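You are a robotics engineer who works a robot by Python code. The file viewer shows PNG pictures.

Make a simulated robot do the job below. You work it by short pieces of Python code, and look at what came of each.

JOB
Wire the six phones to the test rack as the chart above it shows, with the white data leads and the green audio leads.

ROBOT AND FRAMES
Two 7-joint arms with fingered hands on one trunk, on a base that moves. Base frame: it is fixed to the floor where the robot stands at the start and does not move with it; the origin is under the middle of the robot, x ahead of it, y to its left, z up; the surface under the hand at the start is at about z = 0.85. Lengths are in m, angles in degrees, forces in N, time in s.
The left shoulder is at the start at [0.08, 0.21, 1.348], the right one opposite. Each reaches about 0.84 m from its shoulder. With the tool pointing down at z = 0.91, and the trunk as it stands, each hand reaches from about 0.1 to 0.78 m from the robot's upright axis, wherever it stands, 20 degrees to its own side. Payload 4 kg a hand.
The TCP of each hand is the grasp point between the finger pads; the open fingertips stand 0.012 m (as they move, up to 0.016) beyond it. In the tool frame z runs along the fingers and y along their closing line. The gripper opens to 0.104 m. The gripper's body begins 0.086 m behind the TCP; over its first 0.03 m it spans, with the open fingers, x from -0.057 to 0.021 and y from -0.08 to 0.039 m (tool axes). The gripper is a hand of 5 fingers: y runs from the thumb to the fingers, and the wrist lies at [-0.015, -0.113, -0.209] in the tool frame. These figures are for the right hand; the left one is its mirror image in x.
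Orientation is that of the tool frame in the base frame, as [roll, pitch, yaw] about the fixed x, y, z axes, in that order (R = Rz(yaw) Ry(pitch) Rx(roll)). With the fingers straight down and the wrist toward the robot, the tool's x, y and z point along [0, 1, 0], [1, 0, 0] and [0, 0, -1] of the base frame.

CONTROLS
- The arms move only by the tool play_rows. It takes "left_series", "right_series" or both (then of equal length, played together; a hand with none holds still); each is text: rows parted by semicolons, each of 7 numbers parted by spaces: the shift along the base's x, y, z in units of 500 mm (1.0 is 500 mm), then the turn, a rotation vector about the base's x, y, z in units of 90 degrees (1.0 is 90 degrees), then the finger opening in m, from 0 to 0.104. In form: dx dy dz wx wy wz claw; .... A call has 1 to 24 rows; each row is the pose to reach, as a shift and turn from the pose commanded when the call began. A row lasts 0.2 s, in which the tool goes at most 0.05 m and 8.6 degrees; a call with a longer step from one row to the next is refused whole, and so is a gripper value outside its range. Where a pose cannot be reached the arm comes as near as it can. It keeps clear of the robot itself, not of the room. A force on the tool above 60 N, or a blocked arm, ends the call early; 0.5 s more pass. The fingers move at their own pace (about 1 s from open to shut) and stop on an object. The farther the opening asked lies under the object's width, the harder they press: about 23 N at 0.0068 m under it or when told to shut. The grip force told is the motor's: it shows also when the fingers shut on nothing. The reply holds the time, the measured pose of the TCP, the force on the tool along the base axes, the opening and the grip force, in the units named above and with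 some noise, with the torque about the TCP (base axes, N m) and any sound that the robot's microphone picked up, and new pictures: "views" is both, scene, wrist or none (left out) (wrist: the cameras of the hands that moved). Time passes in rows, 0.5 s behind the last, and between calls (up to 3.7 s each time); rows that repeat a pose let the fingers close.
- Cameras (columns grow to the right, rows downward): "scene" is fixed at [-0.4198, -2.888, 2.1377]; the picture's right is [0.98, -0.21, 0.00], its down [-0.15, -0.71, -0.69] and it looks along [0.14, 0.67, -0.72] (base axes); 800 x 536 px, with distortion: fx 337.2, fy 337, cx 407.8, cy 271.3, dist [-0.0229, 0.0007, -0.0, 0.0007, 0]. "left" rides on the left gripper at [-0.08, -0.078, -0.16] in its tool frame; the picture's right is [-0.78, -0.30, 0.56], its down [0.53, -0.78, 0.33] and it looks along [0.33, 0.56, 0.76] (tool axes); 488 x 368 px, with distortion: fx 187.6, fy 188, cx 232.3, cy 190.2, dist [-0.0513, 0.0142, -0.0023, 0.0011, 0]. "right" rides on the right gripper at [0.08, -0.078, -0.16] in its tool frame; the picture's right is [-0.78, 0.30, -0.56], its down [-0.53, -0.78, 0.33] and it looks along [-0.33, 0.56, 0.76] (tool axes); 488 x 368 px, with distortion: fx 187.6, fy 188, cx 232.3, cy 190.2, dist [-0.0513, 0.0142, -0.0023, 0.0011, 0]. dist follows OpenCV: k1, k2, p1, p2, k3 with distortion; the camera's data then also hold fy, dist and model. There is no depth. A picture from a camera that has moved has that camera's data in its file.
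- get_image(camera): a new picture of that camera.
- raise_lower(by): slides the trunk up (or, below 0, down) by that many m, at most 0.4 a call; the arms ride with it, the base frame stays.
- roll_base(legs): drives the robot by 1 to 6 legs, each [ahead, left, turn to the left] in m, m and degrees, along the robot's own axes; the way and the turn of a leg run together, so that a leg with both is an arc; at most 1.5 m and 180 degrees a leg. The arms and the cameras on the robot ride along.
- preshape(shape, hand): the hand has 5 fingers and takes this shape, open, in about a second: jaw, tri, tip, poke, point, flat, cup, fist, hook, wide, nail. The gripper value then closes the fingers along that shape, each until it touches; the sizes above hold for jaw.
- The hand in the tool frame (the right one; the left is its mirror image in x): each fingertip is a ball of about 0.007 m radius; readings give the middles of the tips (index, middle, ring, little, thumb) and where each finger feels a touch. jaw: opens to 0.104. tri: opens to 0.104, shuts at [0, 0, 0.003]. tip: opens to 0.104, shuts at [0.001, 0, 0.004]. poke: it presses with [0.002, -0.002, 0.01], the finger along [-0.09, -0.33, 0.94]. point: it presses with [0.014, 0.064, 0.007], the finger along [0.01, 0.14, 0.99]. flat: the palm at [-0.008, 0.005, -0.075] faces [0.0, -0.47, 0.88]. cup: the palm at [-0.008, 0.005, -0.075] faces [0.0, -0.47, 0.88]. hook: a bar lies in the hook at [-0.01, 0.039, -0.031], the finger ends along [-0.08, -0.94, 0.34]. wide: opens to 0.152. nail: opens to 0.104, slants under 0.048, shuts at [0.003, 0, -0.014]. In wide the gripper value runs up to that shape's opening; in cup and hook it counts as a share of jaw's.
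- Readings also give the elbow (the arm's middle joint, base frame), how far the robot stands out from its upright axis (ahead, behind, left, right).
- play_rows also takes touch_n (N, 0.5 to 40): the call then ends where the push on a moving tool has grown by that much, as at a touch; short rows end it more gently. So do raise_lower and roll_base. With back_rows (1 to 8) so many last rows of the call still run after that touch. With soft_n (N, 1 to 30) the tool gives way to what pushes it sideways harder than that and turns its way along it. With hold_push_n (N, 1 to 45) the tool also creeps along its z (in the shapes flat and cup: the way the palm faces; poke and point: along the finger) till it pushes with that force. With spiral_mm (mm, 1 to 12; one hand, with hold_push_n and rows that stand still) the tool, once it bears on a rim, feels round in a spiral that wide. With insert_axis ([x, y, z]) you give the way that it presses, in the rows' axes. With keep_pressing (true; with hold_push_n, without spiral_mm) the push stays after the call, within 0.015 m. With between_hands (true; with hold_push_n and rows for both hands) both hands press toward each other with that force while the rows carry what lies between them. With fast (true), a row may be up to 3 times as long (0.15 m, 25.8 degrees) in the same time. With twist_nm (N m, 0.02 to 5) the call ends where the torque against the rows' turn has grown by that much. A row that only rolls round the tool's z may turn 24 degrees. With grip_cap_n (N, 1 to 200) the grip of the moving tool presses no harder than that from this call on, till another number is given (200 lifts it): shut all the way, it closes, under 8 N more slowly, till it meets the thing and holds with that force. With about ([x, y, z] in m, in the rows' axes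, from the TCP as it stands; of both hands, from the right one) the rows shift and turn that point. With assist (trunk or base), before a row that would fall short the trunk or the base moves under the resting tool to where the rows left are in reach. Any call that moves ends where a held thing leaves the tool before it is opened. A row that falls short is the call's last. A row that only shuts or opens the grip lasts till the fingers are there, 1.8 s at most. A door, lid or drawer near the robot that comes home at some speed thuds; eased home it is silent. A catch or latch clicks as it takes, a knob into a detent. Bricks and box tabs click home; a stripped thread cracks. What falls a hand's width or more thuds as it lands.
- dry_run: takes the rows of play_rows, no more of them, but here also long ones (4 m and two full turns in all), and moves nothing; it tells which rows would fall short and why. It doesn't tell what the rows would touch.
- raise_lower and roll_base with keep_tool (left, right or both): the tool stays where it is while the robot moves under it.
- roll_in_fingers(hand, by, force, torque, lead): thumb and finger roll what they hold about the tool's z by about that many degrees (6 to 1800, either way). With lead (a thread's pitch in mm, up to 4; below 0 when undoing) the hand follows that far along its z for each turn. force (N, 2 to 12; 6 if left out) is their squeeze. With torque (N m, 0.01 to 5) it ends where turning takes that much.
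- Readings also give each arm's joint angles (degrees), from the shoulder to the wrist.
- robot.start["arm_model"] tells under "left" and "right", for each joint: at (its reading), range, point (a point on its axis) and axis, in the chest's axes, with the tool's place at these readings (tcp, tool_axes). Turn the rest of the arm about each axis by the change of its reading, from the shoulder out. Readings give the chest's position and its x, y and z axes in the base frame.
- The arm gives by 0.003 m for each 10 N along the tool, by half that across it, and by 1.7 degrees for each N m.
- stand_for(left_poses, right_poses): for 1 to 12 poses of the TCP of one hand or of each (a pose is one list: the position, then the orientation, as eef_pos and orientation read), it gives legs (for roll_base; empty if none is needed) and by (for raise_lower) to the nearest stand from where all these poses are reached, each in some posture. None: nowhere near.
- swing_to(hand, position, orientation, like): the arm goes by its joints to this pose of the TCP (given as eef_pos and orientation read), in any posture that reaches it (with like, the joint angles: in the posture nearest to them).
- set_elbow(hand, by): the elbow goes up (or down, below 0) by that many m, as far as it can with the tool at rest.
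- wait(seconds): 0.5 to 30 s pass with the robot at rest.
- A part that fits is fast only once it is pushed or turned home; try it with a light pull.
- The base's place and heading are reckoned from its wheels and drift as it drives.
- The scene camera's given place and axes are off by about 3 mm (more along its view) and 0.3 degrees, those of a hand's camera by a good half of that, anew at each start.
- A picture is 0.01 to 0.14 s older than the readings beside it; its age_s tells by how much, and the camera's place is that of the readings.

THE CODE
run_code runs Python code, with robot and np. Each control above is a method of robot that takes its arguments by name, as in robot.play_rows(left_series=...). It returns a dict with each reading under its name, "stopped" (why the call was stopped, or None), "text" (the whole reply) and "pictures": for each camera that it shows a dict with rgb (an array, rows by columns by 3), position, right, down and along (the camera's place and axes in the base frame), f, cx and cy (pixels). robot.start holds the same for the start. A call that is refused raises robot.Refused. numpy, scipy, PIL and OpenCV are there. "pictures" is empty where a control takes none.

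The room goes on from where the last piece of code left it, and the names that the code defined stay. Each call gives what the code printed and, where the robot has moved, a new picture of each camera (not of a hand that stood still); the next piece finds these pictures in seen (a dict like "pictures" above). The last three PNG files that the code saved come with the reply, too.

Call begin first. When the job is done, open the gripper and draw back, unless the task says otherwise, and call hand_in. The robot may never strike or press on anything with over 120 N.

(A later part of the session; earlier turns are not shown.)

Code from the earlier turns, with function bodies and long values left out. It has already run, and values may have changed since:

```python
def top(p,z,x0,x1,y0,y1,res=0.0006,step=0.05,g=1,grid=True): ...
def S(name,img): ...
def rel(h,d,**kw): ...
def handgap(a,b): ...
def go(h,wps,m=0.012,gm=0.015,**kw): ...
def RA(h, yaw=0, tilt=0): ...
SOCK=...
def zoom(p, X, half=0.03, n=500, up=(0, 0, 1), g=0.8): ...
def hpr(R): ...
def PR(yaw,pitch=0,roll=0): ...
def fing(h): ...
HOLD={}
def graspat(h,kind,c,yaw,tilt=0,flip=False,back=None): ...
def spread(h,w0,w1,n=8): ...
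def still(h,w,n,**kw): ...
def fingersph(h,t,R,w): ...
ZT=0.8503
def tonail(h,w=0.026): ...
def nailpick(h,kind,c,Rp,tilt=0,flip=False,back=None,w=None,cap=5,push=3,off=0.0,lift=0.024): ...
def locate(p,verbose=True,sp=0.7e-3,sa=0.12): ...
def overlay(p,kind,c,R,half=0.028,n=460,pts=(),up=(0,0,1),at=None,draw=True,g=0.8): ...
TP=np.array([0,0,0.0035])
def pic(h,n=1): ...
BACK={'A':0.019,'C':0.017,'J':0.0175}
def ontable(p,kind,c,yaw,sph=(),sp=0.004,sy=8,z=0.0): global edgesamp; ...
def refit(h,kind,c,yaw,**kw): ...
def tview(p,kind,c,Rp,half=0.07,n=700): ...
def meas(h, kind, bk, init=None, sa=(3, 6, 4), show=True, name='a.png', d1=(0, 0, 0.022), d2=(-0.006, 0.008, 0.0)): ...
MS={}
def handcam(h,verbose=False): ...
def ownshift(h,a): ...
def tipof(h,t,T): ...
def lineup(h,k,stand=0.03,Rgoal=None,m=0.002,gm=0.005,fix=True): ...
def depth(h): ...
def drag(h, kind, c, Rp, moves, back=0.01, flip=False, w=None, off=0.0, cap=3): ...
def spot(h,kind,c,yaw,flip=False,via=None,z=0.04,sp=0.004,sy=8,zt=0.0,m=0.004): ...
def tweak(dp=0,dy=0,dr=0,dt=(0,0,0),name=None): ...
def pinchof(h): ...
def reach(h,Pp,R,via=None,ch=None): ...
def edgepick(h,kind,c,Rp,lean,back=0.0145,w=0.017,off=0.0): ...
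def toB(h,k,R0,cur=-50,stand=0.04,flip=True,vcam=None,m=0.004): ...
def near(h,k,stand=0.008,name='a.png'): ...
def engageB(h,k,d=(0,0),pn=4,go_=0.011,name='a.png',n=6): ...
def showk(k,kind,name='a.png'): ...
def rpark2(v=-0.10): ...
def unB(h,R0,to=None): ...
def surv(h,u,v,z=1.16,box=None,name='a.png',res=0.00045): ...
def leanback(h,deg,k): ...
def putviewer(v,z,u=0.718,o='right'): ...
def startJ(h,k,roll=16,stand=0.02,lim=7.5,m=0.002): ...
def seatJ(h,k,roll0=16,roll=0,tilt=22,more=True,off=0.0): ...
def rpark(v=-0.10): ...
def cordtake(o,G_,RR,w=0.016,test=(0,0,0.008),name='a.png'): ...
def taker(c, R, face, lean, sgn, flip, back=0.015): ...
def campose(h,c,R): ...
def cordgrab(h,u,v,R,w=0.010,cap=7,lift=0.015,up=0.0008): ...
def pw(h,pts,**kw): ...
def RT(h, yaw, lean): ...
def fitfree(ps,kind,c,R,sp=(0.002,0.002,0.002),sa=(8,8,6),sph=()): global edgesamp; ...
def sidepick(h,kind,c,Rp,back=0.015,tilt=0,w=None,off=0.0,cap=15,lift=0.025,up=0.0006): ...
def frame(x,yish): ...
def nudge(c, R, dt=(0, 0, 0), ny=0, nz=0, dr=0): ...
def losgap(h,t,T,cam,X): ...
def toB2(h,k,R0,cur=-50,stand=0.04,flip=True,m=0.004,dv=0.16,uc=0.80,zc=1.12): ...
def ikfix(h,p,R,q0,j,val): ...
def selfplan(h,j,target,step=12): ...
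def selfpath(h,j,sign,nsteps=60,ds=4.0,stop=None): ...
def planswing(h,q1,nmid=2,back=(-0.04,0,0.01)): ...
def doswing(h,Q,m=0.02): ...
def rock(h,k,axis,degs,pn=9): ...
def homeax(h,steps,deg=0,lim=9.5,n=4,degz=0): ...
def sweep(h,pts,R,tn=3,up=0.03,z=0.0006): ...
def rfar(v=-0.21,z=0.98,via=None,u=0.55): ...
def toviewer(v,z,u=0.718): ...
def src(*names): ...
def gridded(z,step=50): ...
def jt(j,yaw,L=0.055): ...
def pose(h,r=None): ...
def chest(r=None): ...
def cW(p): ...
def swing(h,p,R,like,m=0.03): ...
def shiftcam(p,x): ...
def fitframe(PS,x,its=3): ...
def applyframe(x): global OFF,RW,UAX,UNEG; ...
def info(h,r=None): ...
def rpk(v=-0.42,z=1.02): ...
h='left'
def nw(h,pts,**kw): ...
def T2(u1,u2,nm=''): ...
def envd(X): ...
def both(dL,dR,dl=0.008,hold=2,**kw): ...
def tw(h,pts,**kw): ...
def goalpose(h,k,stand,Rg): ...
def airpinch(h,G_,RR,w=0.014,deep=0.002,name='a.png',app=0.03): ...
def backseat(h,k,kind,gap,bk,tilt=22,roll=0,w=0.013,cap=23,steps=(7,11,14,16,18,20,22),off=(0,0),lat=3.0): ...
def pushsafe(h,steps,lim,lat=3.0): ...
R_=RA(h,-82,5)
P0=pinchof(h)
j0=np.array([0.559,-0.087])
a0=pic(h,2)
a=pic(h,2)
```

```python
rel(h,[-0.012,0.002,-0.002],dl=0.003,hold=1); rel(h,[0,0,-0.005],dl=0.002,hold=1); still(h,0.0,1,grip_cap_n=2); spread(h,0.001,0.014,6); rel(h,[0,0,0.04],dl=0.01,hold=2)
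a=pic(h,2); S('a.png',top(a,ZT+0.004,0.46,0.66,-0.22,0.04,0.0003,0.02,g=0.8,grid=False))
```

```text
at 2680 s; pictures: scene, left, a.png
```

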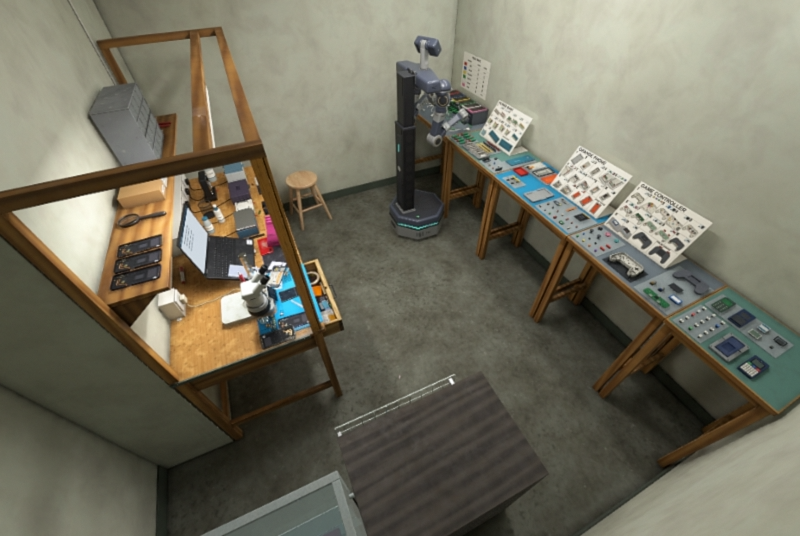

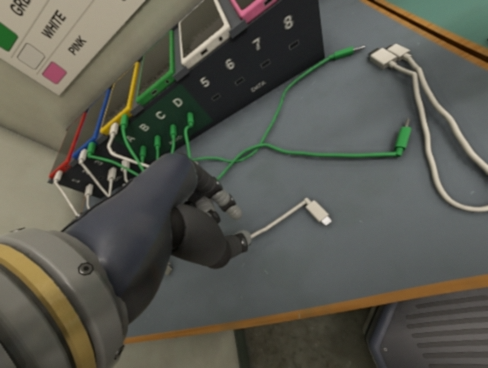

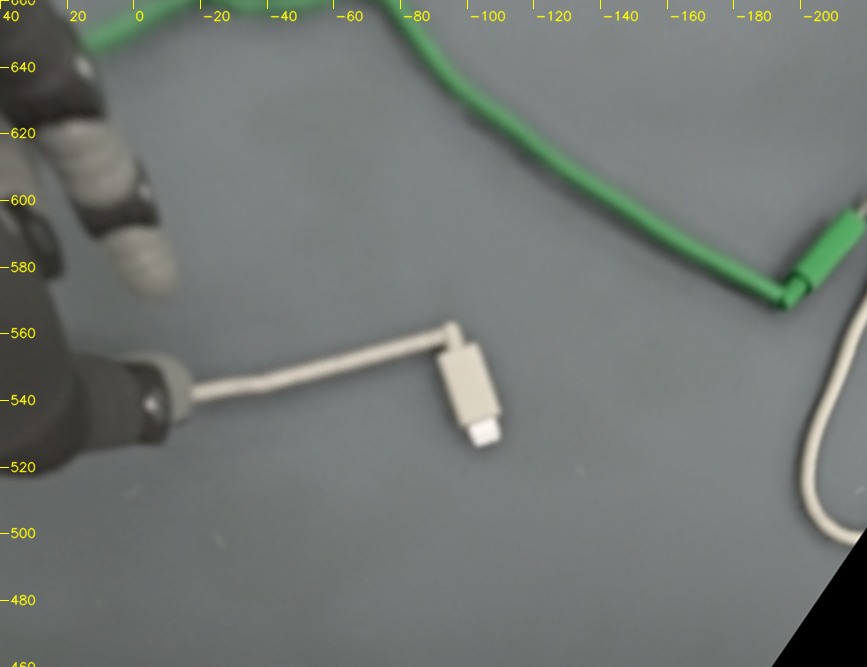

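```python
c,Rp=ontable(a,'C',[0.535,-0.104],-160,fingersph(h,*pose(h),0))
t_,R_=graspat(h,'C',c,hpr(Rp)[0],0,False,0.009)
print(reach(h,t_+[0,0,0.03],R_))
go(h,[(t_+[0,0,0.04],R_)],m=0.003,gm=0.008,chunk=8,hold=2,w=0.019); info(h)
p,c,Rp=refit(h,'C',c,hpr(Rp)[0]); S('a.png',np.hstack([tview(p,'C',c,Rp),overlay(p,'C',c,Rp,0.03,700)]))
```

```text
C front [ 532.8 -104.8  853.7] ypr [-160.8    0.     0.2] n [47] rms [0.18] sd [0.6 0.2 0.6 1.4 1.4 0.8] 
(array([  -1.,    9.,   30.,  105.,   36., -115.,  -84.]), 0, 0, array([ 0.288, -0.127,  0.968]))
left p [ 0.5427 -0.1022  0.9007] x [0.94 0.33 0.  ] z [-0.  0. -1.] F [-0.5  0.2  0.2] w 0.0199 g 0.1 
   q [5.5, 9.2, 22.6, 106.5, 37.0, -115.3, -81.7] elb [ 0.288 -0.119  0.968] stop None
C front [ 533.  -105.9  853.7] ypr [-160.9    0.6    0.4] n [39] rms [0.09] sd [0.8 0.3 0.6 1.4 1.4 1.1]
at 2683 s; pictures: scene, left, a.png
```

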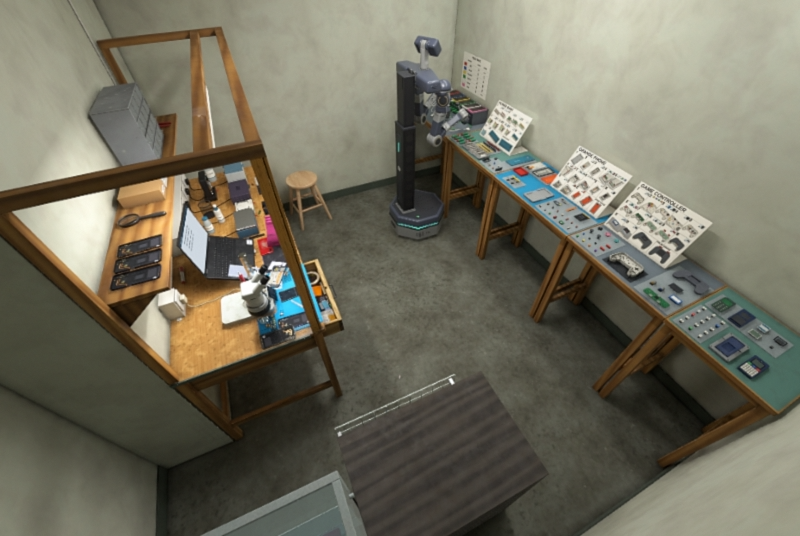

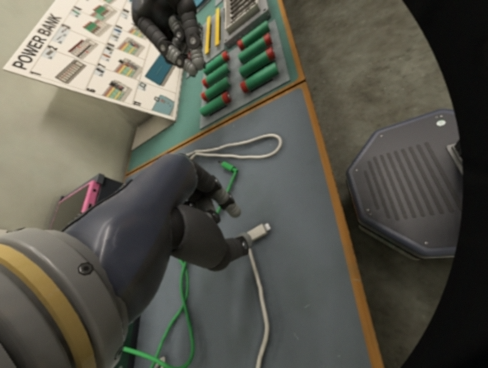

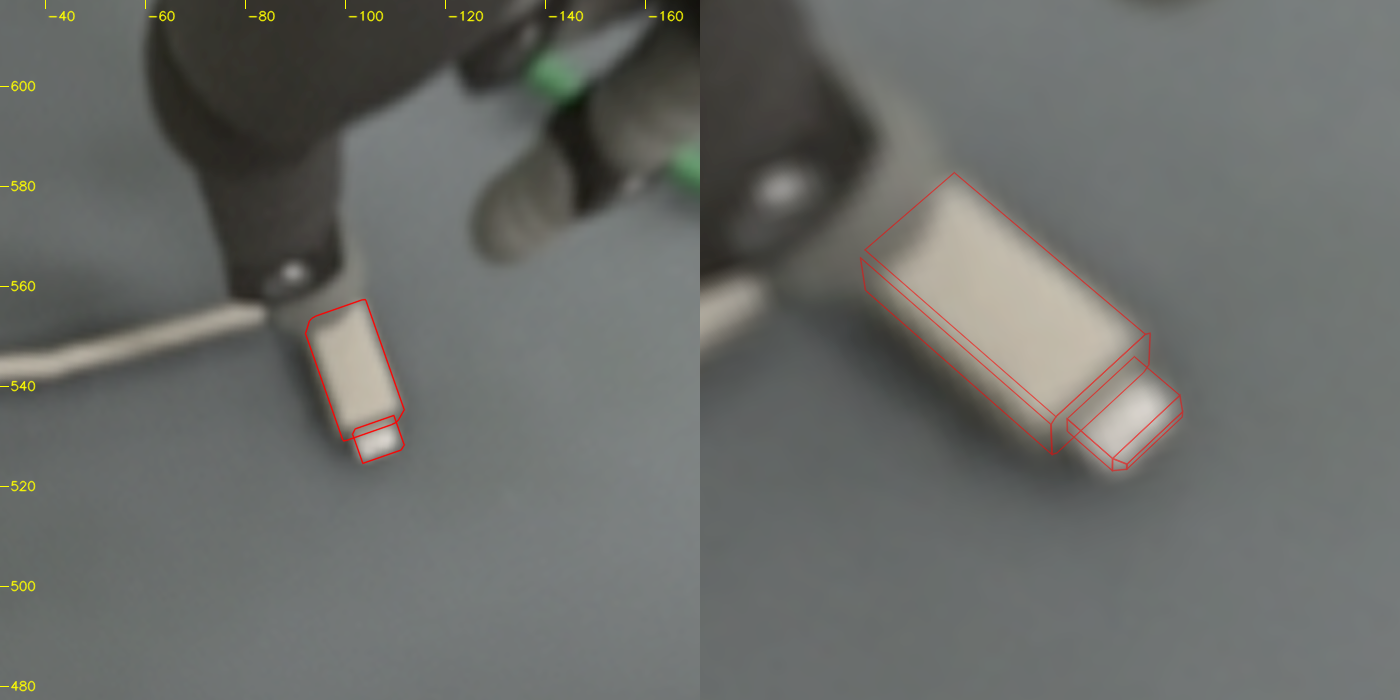

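```python
c2,R2=drag(h,'C',c,Rp,[(0.004,-0.007,24),(0.010,-0.012,48)],back=0.009); info(h)
rel(h,[0,0,0.02]); tonail(h,0.022)
p,c,Rp=spot(h,'C',c2,hpr(R2)[0],sp=0.006,sy=16); info(h)
S('a.png',np.hstack([tview(p,'C',c,Rp),overlay(p,'C',c,Rp,0.03,700)])); print(BACK)
```

```text
STOPPED stopped in row 13 (left hand): the force on the tool changed by as much as was asked; the commanded pose now lies on the row's line, as far along as the tool got
down: z 0.8621 dz -0.2 dxy [0.9 0.1] F [-0.23 -0.51  2.29]
  w 0.02 g 0.1 idx [ 0.4 15.9  4.5] th [  1.  -17.7   2.5] touch [[-0.0029, 0.0176, 0.0127], None, None, None, None]
  w 0.0052 g 2.8 idx [-2.2  6.6  4.3] th [  0.6 -10.9   2.5] touch [[-0.0012, 0.0028, 0.0076], None, None, None, [0.0001, -0.0073, 0.0072]]
  w 0.0041 g 2.9 idx [-2.2  6.6  4.3] th [-1.  -9.9  3.8] touch [[-0.0007, 0.0017, 0.0072], None, None, None, [-0.0023, -0.0067, 0.0068]]
[-0.23 -0.48  2.2 ]
left p [ 0.5514 -0.1137  0.8933] x [0.39 0.92 0.  ] z [-0.  0. -1.] F [ 0.2  0.7 -0.3] w 0.0234 g 0.1 
   q [1.3, -9.7, 13.9, 121.0, 23.6, -80.9, -33.9] elb [ 0.186 -0.122  0.975] stop None
C front [ 545.3 -121.3  854. ] ypr [-123.   -0.    0.] n [46] rms [0.09] sd [0.5 0.3 0.6 1.4 1.4 1. ] 
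left p [ 0.563  -0.0895  0.8822] x [0.39 0.92 0.  ] z [-0.  0. -1.] F [-0.2 -0.3 -0.7] w 0.0224 g 0.0 
   q [3.7, -6.5, 17.2, 116.3, 26.2, -81.7, -39.8] elb [ 0.204 -0.122  0.971] stop None
{'A': 0.019, 'C': 0.016, 'J': 0.0175}
at 2705 s; pictures: scene, left, a.png
```

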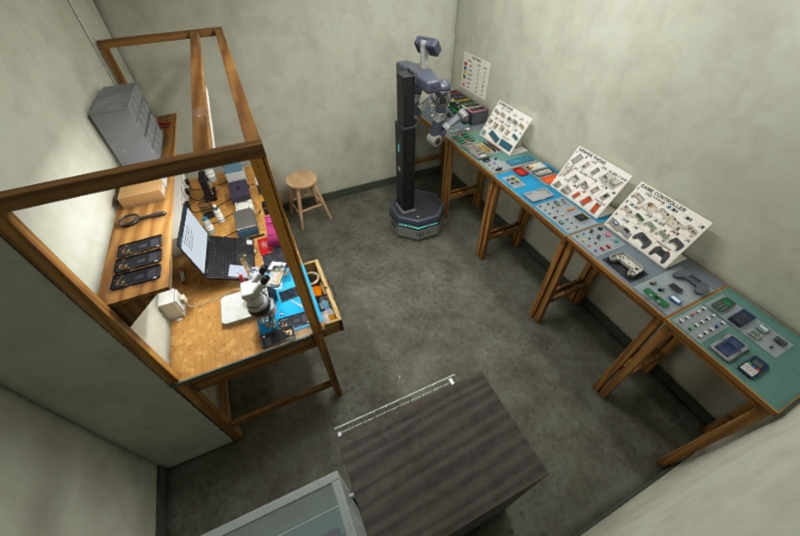

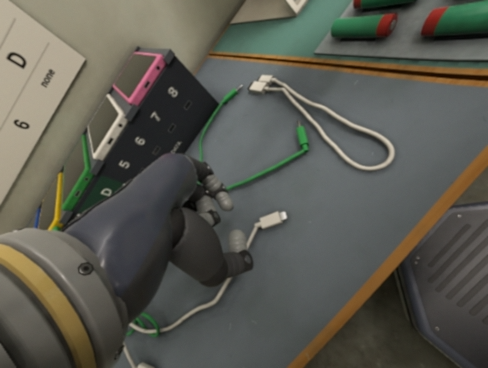

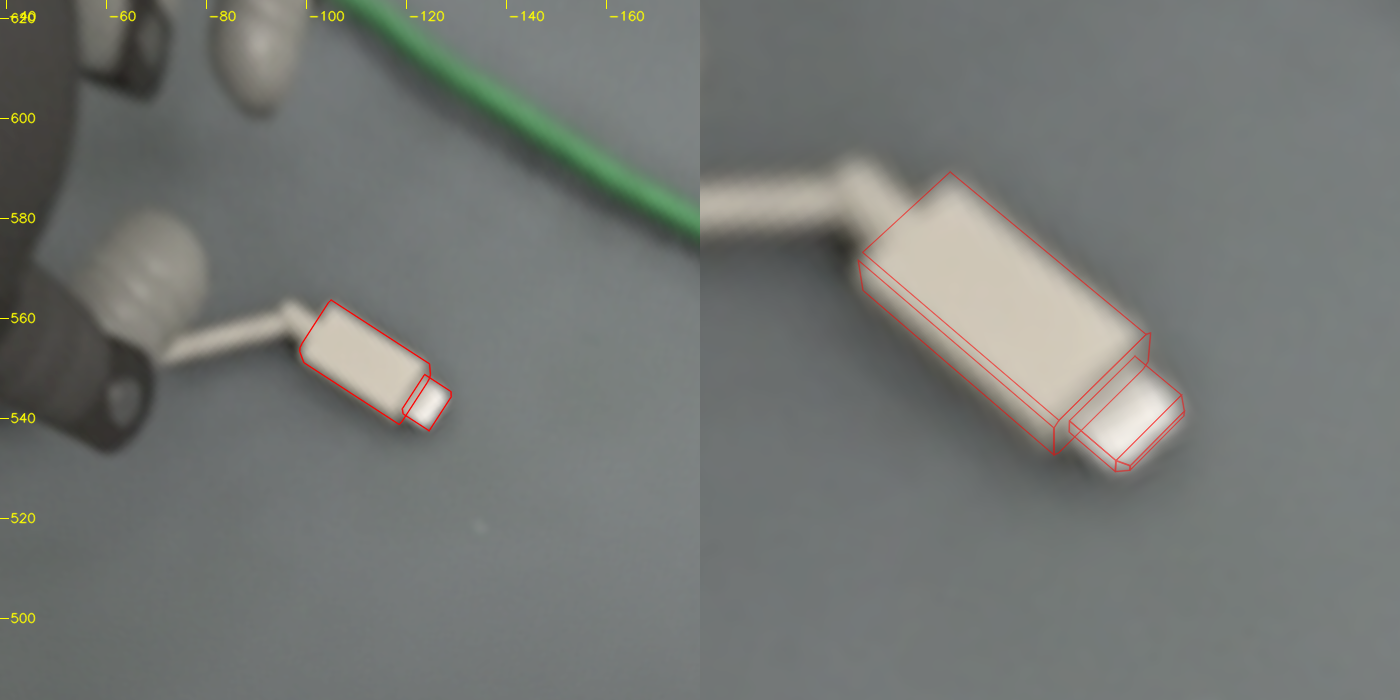

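```python
nailpick(h,'C',c,Rp,back=0.017); still(h,0,2,grip_cap_n=7); fing(h)
a=pic(h,2); t1,T1=pose(h); b=pic('right',2)
S('a.png',np.hstack([overlay(a,'C',t1+T1@HOLD[h][1],T1@HOLD[h][2],0.03,600),zoom(b,pinchof(h),0.04,600)['rgb']]))
```

```text
touch at [ 0.6  0.7 -0.5]
None [ 3.7 -1.3 -0.4] [-0.13, 0.28, 3.48]
  w 0.0213 g 0.0 idx [ -2.2  18.1 -13.7] th [ -2.7 -19.1 -15.1] touch [[-0.0061, 0.0126, -0.0068], None, None, None, [-0.0029, -0.0188, -0.0071]]
None [ 0.6 -0.6 -0.5] [0.94, -0.18, 2.64]
  w 0.01 g 5.5 idx [ -3.    9.7 -13.5] th [ -2.8 -13.2 -15.9] touch [[-0.0029, 0.0077, -0.0104], None, None, None, [-0.0035, -0.008, -0.0116]]
  w 0.0054 g 4.7 idx [ -3.8   8.  -13.2] th [ -2.2 -12.7 -15. ] touch [[-0.0031, 0.0023, -0.0109], None, None, None, [-0.0024, -0.0084, -0.0085]]
  w 0.0057 g 6.8 idx [ -4.1   7.3 -13.6] th [ -2.2 -12.7 -15. ] touch [[-0.002, 0.0023, -0.0102], None, None, None, [-0.0009, -0.0087, -0.0093]]
at 2713 s; pictures: scene, left, a.png
```

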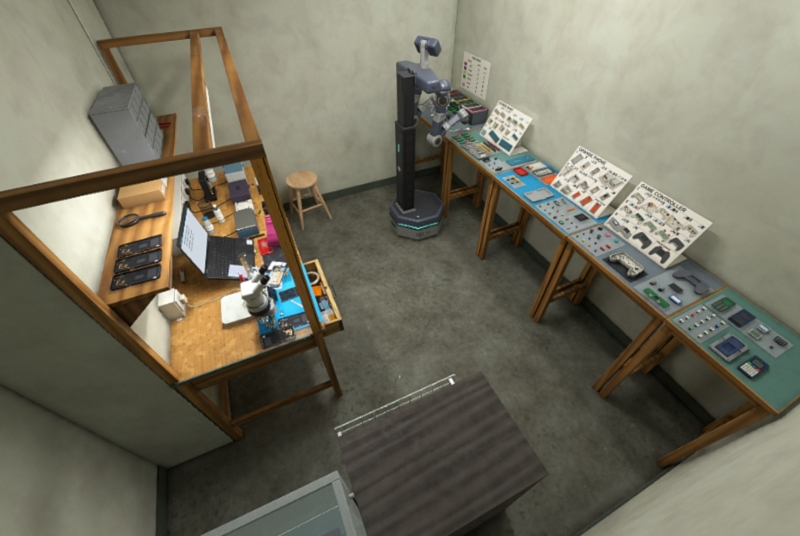

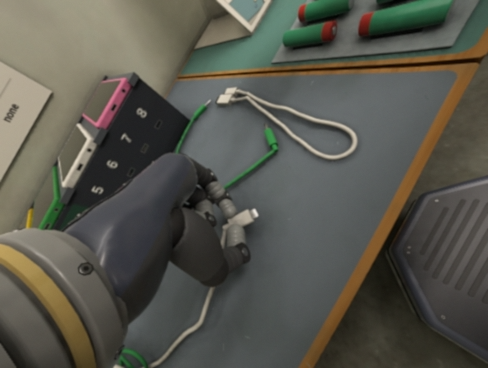

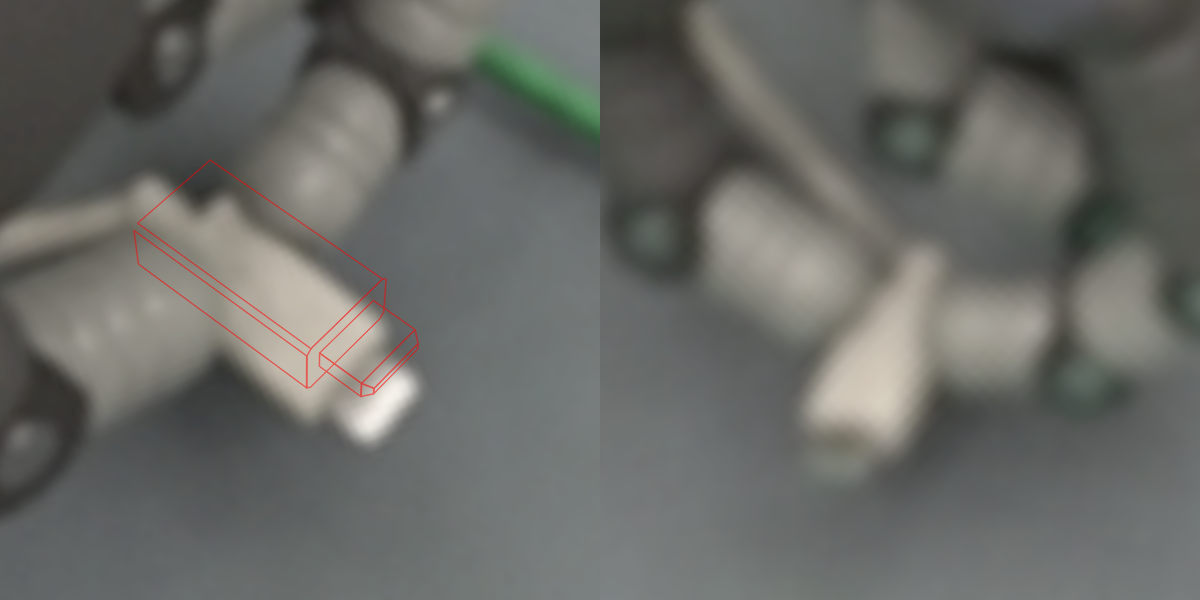

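```python
nw(h,[([0.575,-0.09,0.895],RA(h,-85,2)),([0.61,-0.05,0.925],RA(h,-45,5)),([0.65,0.0,0.955],RA(h,-15,8))],dl=0.008,da=3.5,hold=2,m=0.004); fing(h)
a=pic(h,2); z0=zoom(a,pinchof(h),0.03,500)['rgb']
nw(h,[([0.695,0.03,0.975],RA(h,0,8))],dl=0.008,da=3.5,hold=2,m=0.004); fing(h); info(h)
a=pic(h,2); b=pic('right',2)
S('a.png',np.hstack([z0,zoom(a,pinchof(h),0.03,500)['rgb'],zoom(b,[0.63,0.08,0.9],0.12,500)['rgb']]))
```

```text
w 0.0041 g 6.6 idx [ -4.4   7.9 -13.5] th [ -2.2 -12.7 -15. ] touch [[-0.0033, 0.0042, -0.0104], None, None, None, [-0.0024, -0.0079, -0.0076]]
  w 0.0041 g 7.3 idx [ -4.4   7.9 -13.5] th [ -2.2 -12.7 -15. ] touch [[-0.0029, 0.0038, -0.0107], None, None, None, [-0.0024, -0.0082, -0.0082]]
left p [0.6954 0.0327 0.96  ] x [-0.99 -0.   -0.14] z [ 0.14 -0.   -0.99] F [-0.  -0.2  0.3] w 0.0041 g 7.3 
   q [0.8, 32.2, 6.3, 87.4, -40.6, -103.1, 71.4] elb [ 0.399 -0.117  1.002] stop None
at 2723 s; pictures: scene, left, a.png
```

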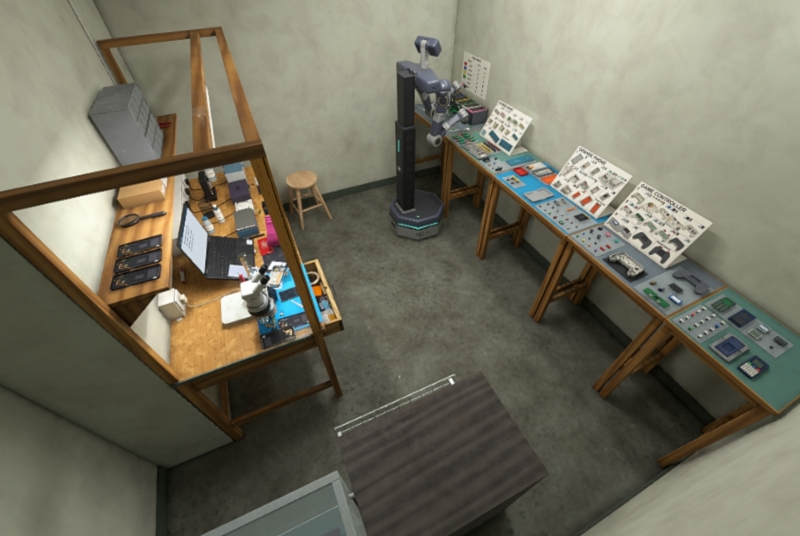

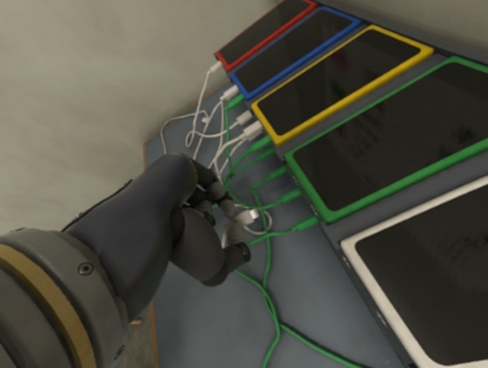

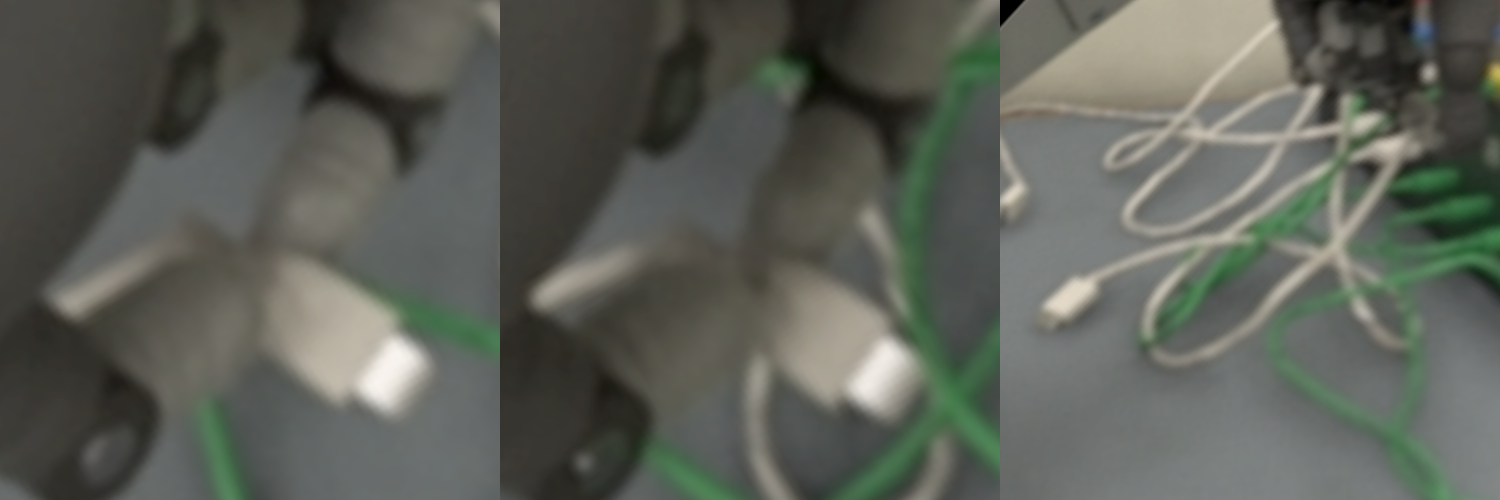

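```python
toviewer(0.03-0.185,0.975); info('right')
meas(h,'C',0.018,sa=(8,12,6))
```

```text
arms [0.013 0.022]
right p [0.6157 0.0059 0.9925] x [0.99 0.13 0.05] z [-0.14  0.83  0.54] F [ 0.3 -0.2 -0.5] w 0.0 g 5.1 
   q [-29.4, 44.4, -31.4, 33.0, 119.4, -51.3, 70.0] elb [ 0.428 -0.447  1.04 ] stop None
locate left 0 70 shift [ 0.95 -0.44  0.21] rot [0.05 0.09 0.03] med 0.18
locate right 3 0 shift [-0.52 -0.22  0.38] rot [0.18 0.11 0.08] med 0.24
C tip [720.8  29.8 969.1] hpr [-3.7  1.4 19.4] sd [0.14 0.2  0.2  1.39 1.13 1.09] noise [7.9, 3.0] {}
  rel. to pinch (mm) [17.5 -1.2 -7.4] in hand [-3.7 -6.4 19. ] cam-read [ 1.4  0.2 -0.8]
at 2732 s; pictures: scene, right, a.png
```

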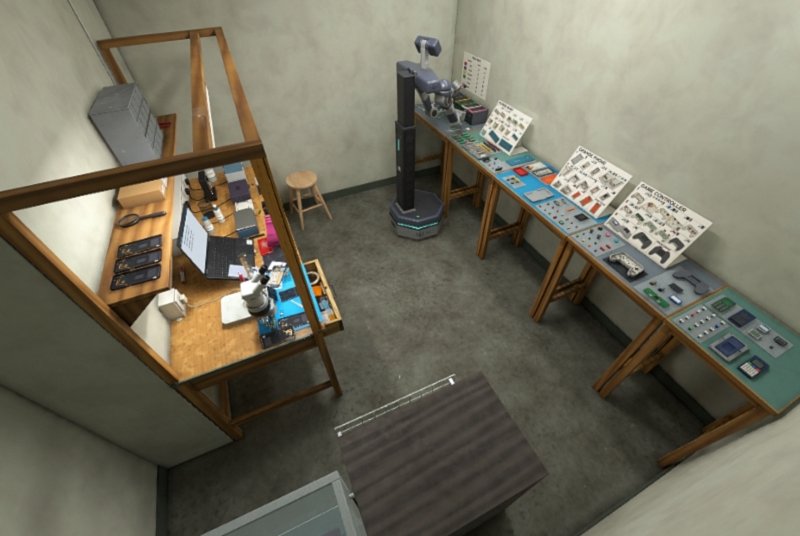

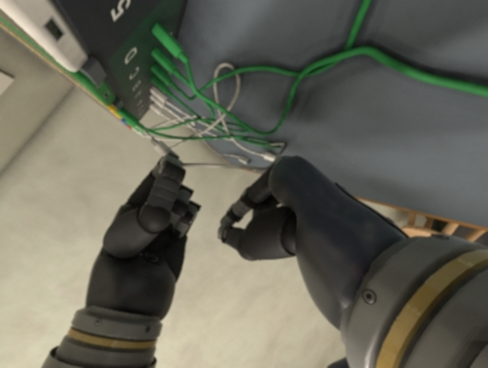

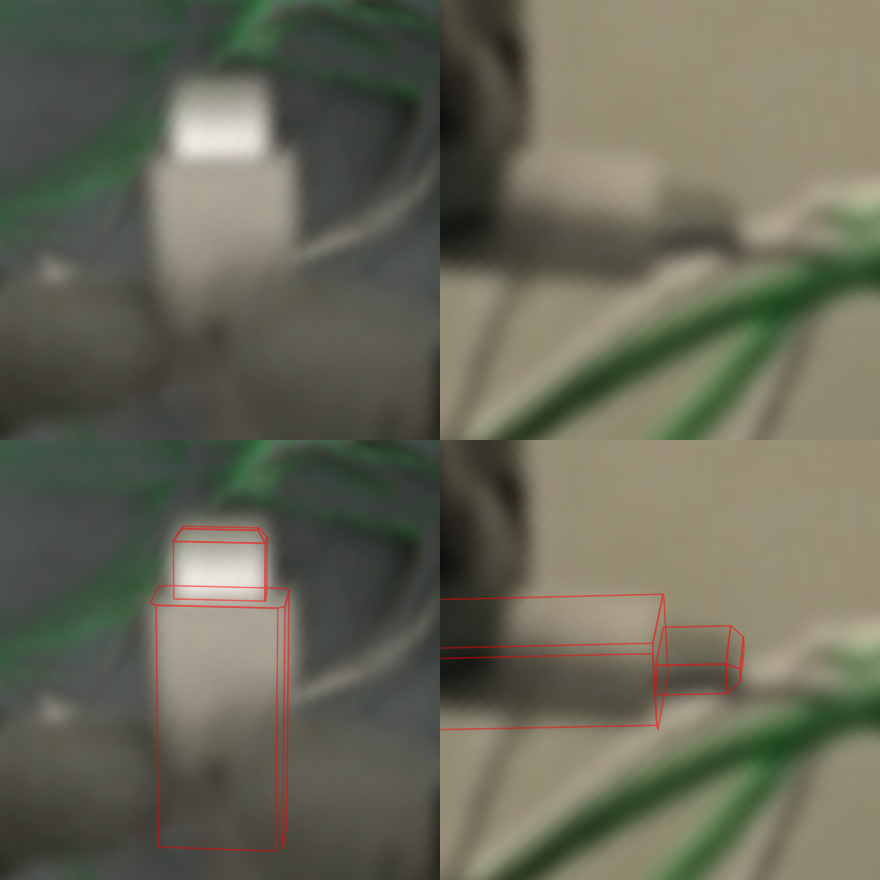

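```python
tweak(dp=-4.5,dr=-1.5)
k='Dgreen'; gp=goalpose(h,k,0.03,PR(0.1)); print(hpr(gp[1]@RA(h,0,0).T),handgap(gp,pose('right')),reach(h,gp[0]+gp[1]@TP,gp[1]))
gp=goalpose(h,k,0.045,PR(0.1)); go(h,[(gp[0]+[0,0,0.01],gp[1])],m=0.004,gm=0.005,dl=0.008,da=3,hold=2); info(h); fing(h)
meas(h,'C',0.018,sa=(4,4,4))
```

```text
[  7.    9.3 -18.4] 0.04 (array([   4.,   39.,   15.,   81.,  -27., -104.,   71.]), 11, 11, array([ 0.431, -0.109,  1.022]))
left p [0.698  0.0354 0.9621] x [-0.98 -0.12 -0.16] z [ 0.19 -0.29 -0.94] F [0.8 0.  0.6] w 0.0045 g 7.5 
   q [4.1, 37.4, 15.6, 86.3, -27.6, -107.3, 69.4] elb [ 0.423 -0.109  1.015] stop None
  w 0.0045 g 7.5 idx [ -4.4   7.9 -13.5] th [ -3.4 -13.3 -14.9] touch [[-0.0036, 0.0038, -0.0118], None, None, None, [-0.0019, -0.008, -0.0073]]
locate left 0 86 shift [ 0.78  0.1  -0.3 ] rot [0.09 0.05 0.12] med 0.16
locate right 3 0 shift [-0.46 -0.17  0.21] rot [0.1  0.1  0.06] med 0.2
C tip [725.   39.6 970.1] hpr [ 3.8  2.2 -9.7] sd [0.12 0.14 0.12 1.55 0.52 0.76] noise [5.8, 6.4] {}
  rel. to pinch (mm) [17.8 -0.6 -7.8] in hand [-0.6 -7.8  8. ] cam-read [ 1.4  0.4 -0.4]
at 2737 s; pictures: scene, left, a.png
```

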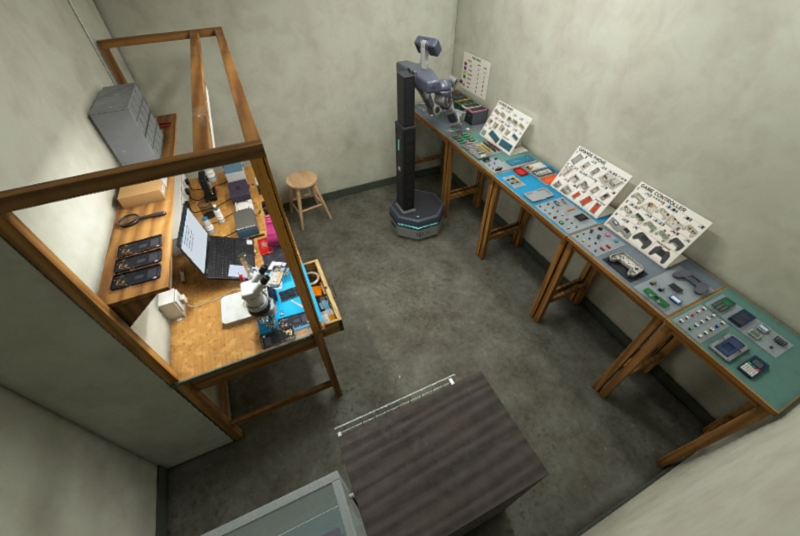

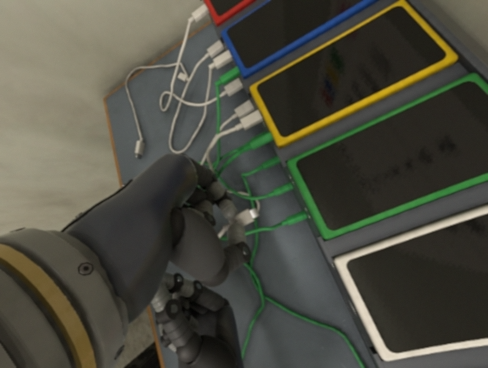

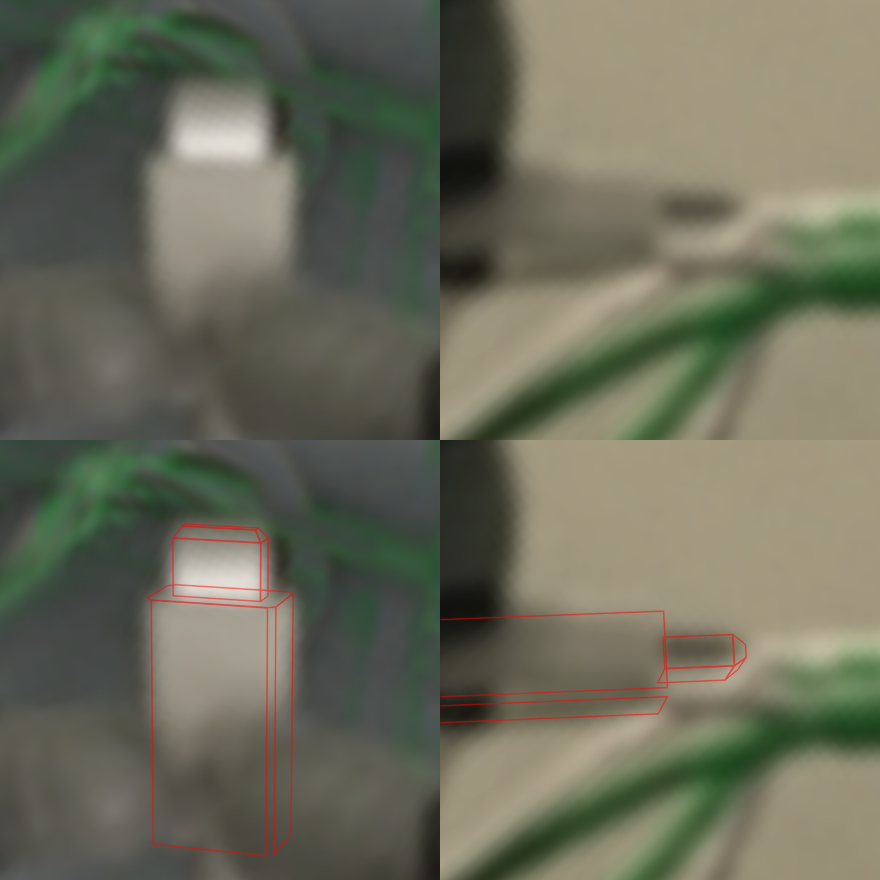

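```python
tweak(dr=4.0,dp=-1.5)
gp=goalpose(h,k,0.045,PR(0.1)); go(h,[(gp[0]+[0,0,0.013],gp[1])],m=0.004,gm=0.005,dl=0.008,da=3,hold=2); fing(h)
meas(h,'C',0.018,sa=(2,3,3))
M=MS['m']; c_,R_=M['fit']
S('b.png',np.hstack([overlay(M['b'],'C',c_,R_,0.014,600,draw=d_,g=1.2,at=c_) for d_ in (False,True)]))
```

```text
w 0.0045 g 7.0 idx [ -4.4   7.9 -13.5] th [ -3.4 -13.3 -14.9] touch [[-0.0022, 0.004, -0.0118], None, None, None, [-0.0018, -0.0078, -0.0077]]
locate left 0 93 shift [ 1.55 -0.52  0.03] rot [0.06 0.11 0.  ] med 0.15
locate right 3 0 shift [-0.51 -0.15  0.21] rot [0.13 0.09 0.06] med 0.21
C tip [724.4  38.4 975.9] hpr [0.4 1.9 1.2] sd [0.1  0.15 0.1  1.25 0.28 0.85] noise [6.6, 4.1] {}
  rel. to pinch (mm) [17.9 -1.6 -7. ] in hand [-0.3 -7.6 13.7] cam-read [ 2.1 -0.4 -0.1]
at 2740 s; pictures: scene, left, a.png, b.png
```

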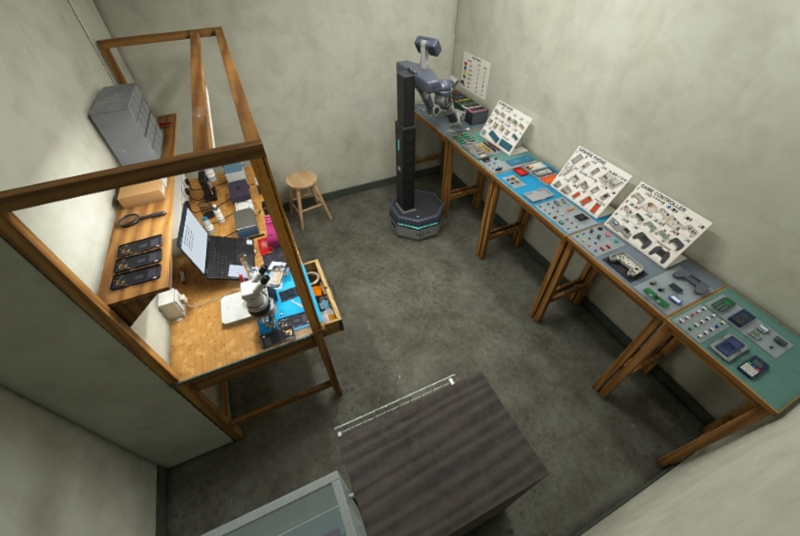

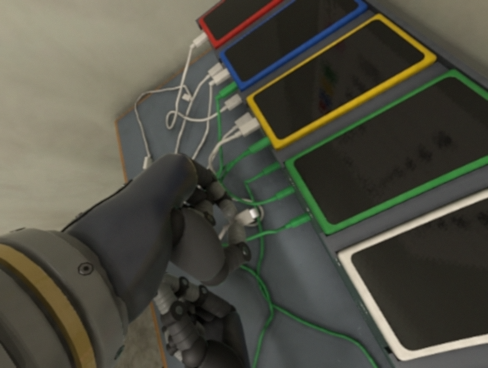

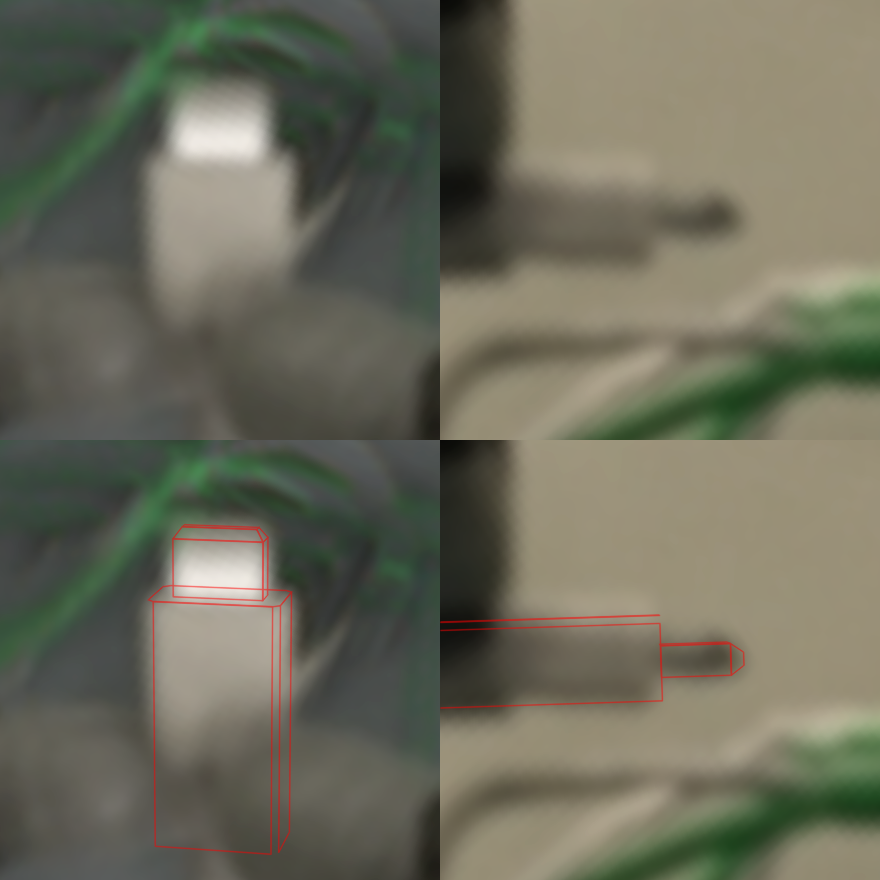

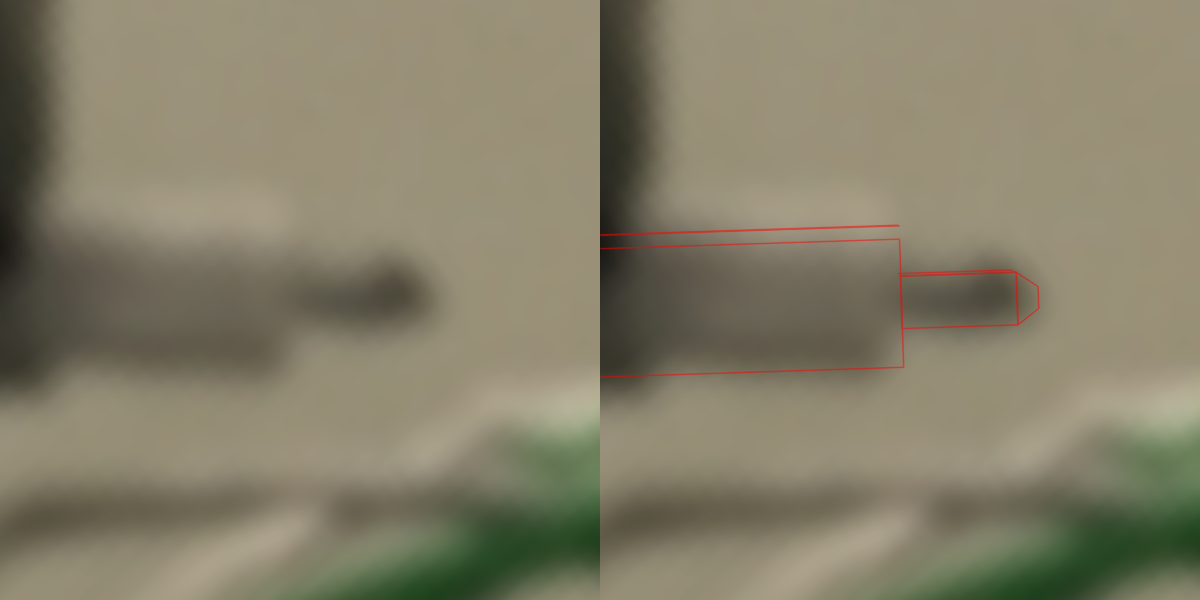

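```python
tweak(dp=-3,dy=1.5,dr=4,dt=(0,-0.1,0.55))
rel('right',[0.015,0,-0.011],hold=1)
a=lineup(h,k,0.012,PR(0.1)); info(h)
kind,cl,Rl=HOLD[h]; a,t1,T1=handcam(h); b=locate(pic('right',4))
S('a.png',np.hstack([overlay(b,kind,t1+T1@cl,T1@Rl,0.02,520,draw=d,g=1.0,pts=[SOCK[k]] if d else [],at=SOCK[k]-[0.012,0,0]) for d in (False,True)]+[overlay(a,kind,t1+T1@cl,T1@Rl,0.025,520,g=0.7,pts=[SOCK[k]],up=(1,0,0))]))
```

```text
tip error [ 1.1  2.1 -0.8] hpr [-0.1 -0.1 -0.2] hand [  1.5  10.1 -18.1] own shift [(np.float64(-0.7), np.float64(1.1), 0.96), (np.float64(-0.5), np.float64(0.7), 0.98)]
tip error [ 1.4 -0.4  0.1] hpr [-0.   0.1 -0.2] hand [  1.5  10.3 -18.1] own shift [(np.float64(-0.6), np.float64(1.1), 0.96), (np.float64(-0.5), np.float64(0.7), 0.98)]
  w 0.0046 g 7.1 idx [ -3.9   8.2 -14.3] th [ -2.5 -13.7 -15. ] touch [[-0.0026, 0.0039, -0.0115], None, None, None, [-0.0035, -0.0088, -0.0079]]
left p [0.7307 0.037  0.9524] x [-0.98 -0.03 -0.18] z [ 0.18 -0.31 -0.93] F [ 0.1 -0.4 -0.4] w 0.0046 g 7.1 
   q [4.9, 40.3, 15.3, 78.9, -25.8, -101.2, 66.9] elb [ 0.438 -0.106  1.028] stop None
locate right 4 0 shift [-0.09 -0.14 -0.05] rot [ 0.07 -0.    0.04] med 0.47
at 2744 s; pictures: scene, right, left, a.png
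```

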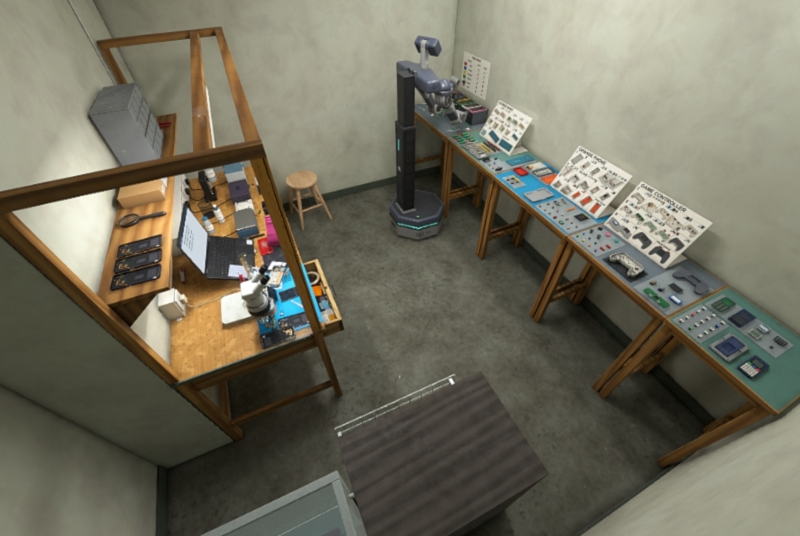

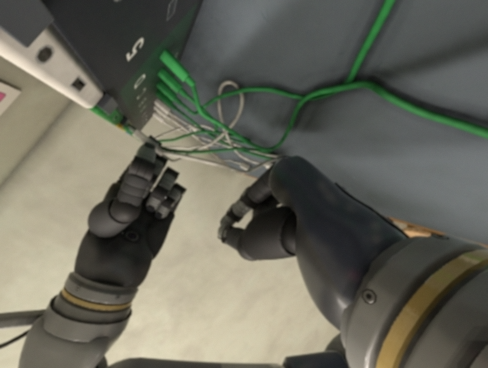

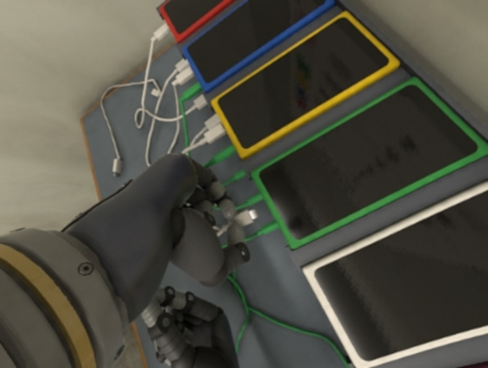

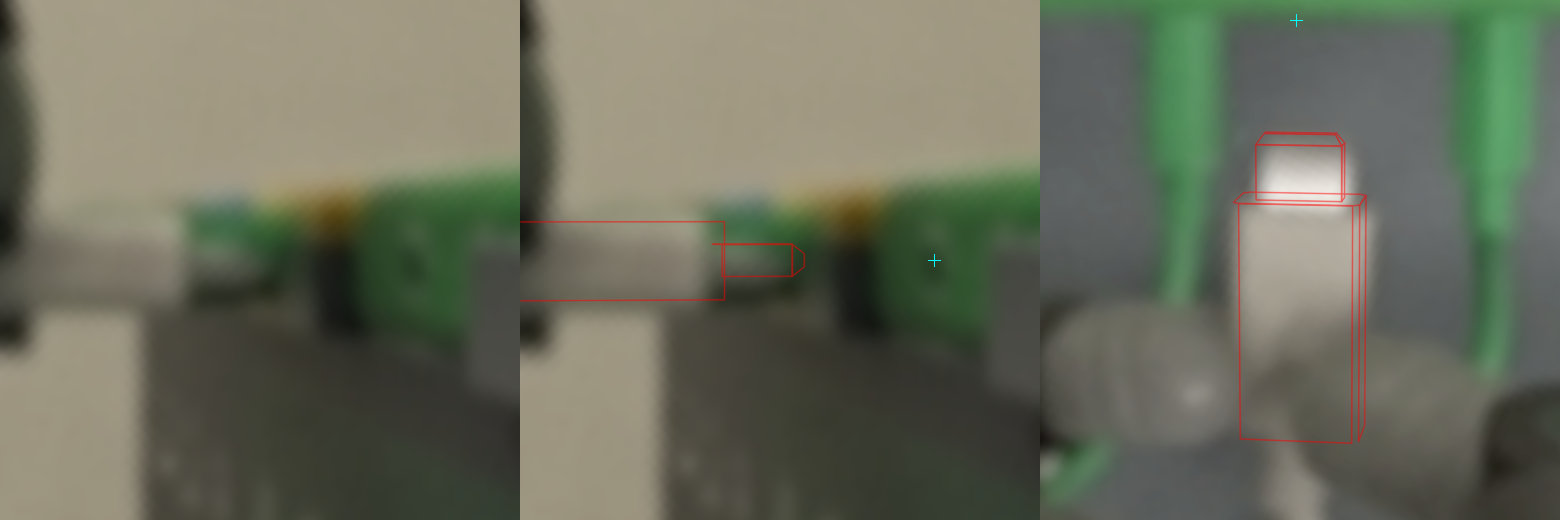

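```python
kind,cl,Rl=HOLD[h]; HOLD[h]=(kind,cl+T1.T@np.array([-0.0012,-0.0002,-0.0008]),Rl); kind,cl,Rl=HOLD[h]
def look(h,k,name='a.png',half=0.02):
    kind,cl,Rl=HOLD[h]; a,t1,T1=handcam(h); b=locate(pic('right',4),False); tp,Rr=tipof(h,t1,T1); print('tip',((tp-SOCK[k])*1000).round(1),hpr(Rr),'own',ownshift(h,a)); fing(h)
    S(name,np.hstack([overlay(b,kind,t1+T1@cl,T1@Rl,half,520,draw=d,g=1.0,pts=[SOCK[k]] if d else [],at=SOCK[k]-[0.010,0,0]) for d in (False,True)]+[overlay(a,kind,t1+T1@cl,T1@Rl,0.025,520,g=0.7,pts=[SOCK[k]],up=(1,0,0))])); return tp-SOCK[k]
D=depth(h); print(D); rel(h,[(-3-D[0])*1e-3,-D[1]*1e-3,-D[2]*1e-3],dl=0.002,hold=3,touch_n=2,ok=True)
look(h,k)
```

```text
[-11.7983  -0.5808  -0.752 ]
tip [-2.5  0.8 -0.3] [ 0.1  0.  -0.2] own [(np.float64(-0.6), np.float64(0.4), 0.96), (np.float64(0.0), np.float64(-0.0), 0.98)]
  w 0.0046 g 6.9 idx [ -3.9   8.2 -14.3] th [ -2.5 -13.7 -15. ] touch [[-0.0033, 0.0037, -0.0112], None, None, None, [-0.0013, -0.0069, -0.0073]]
at 2746 s; pictures: scene, left, a.png
```

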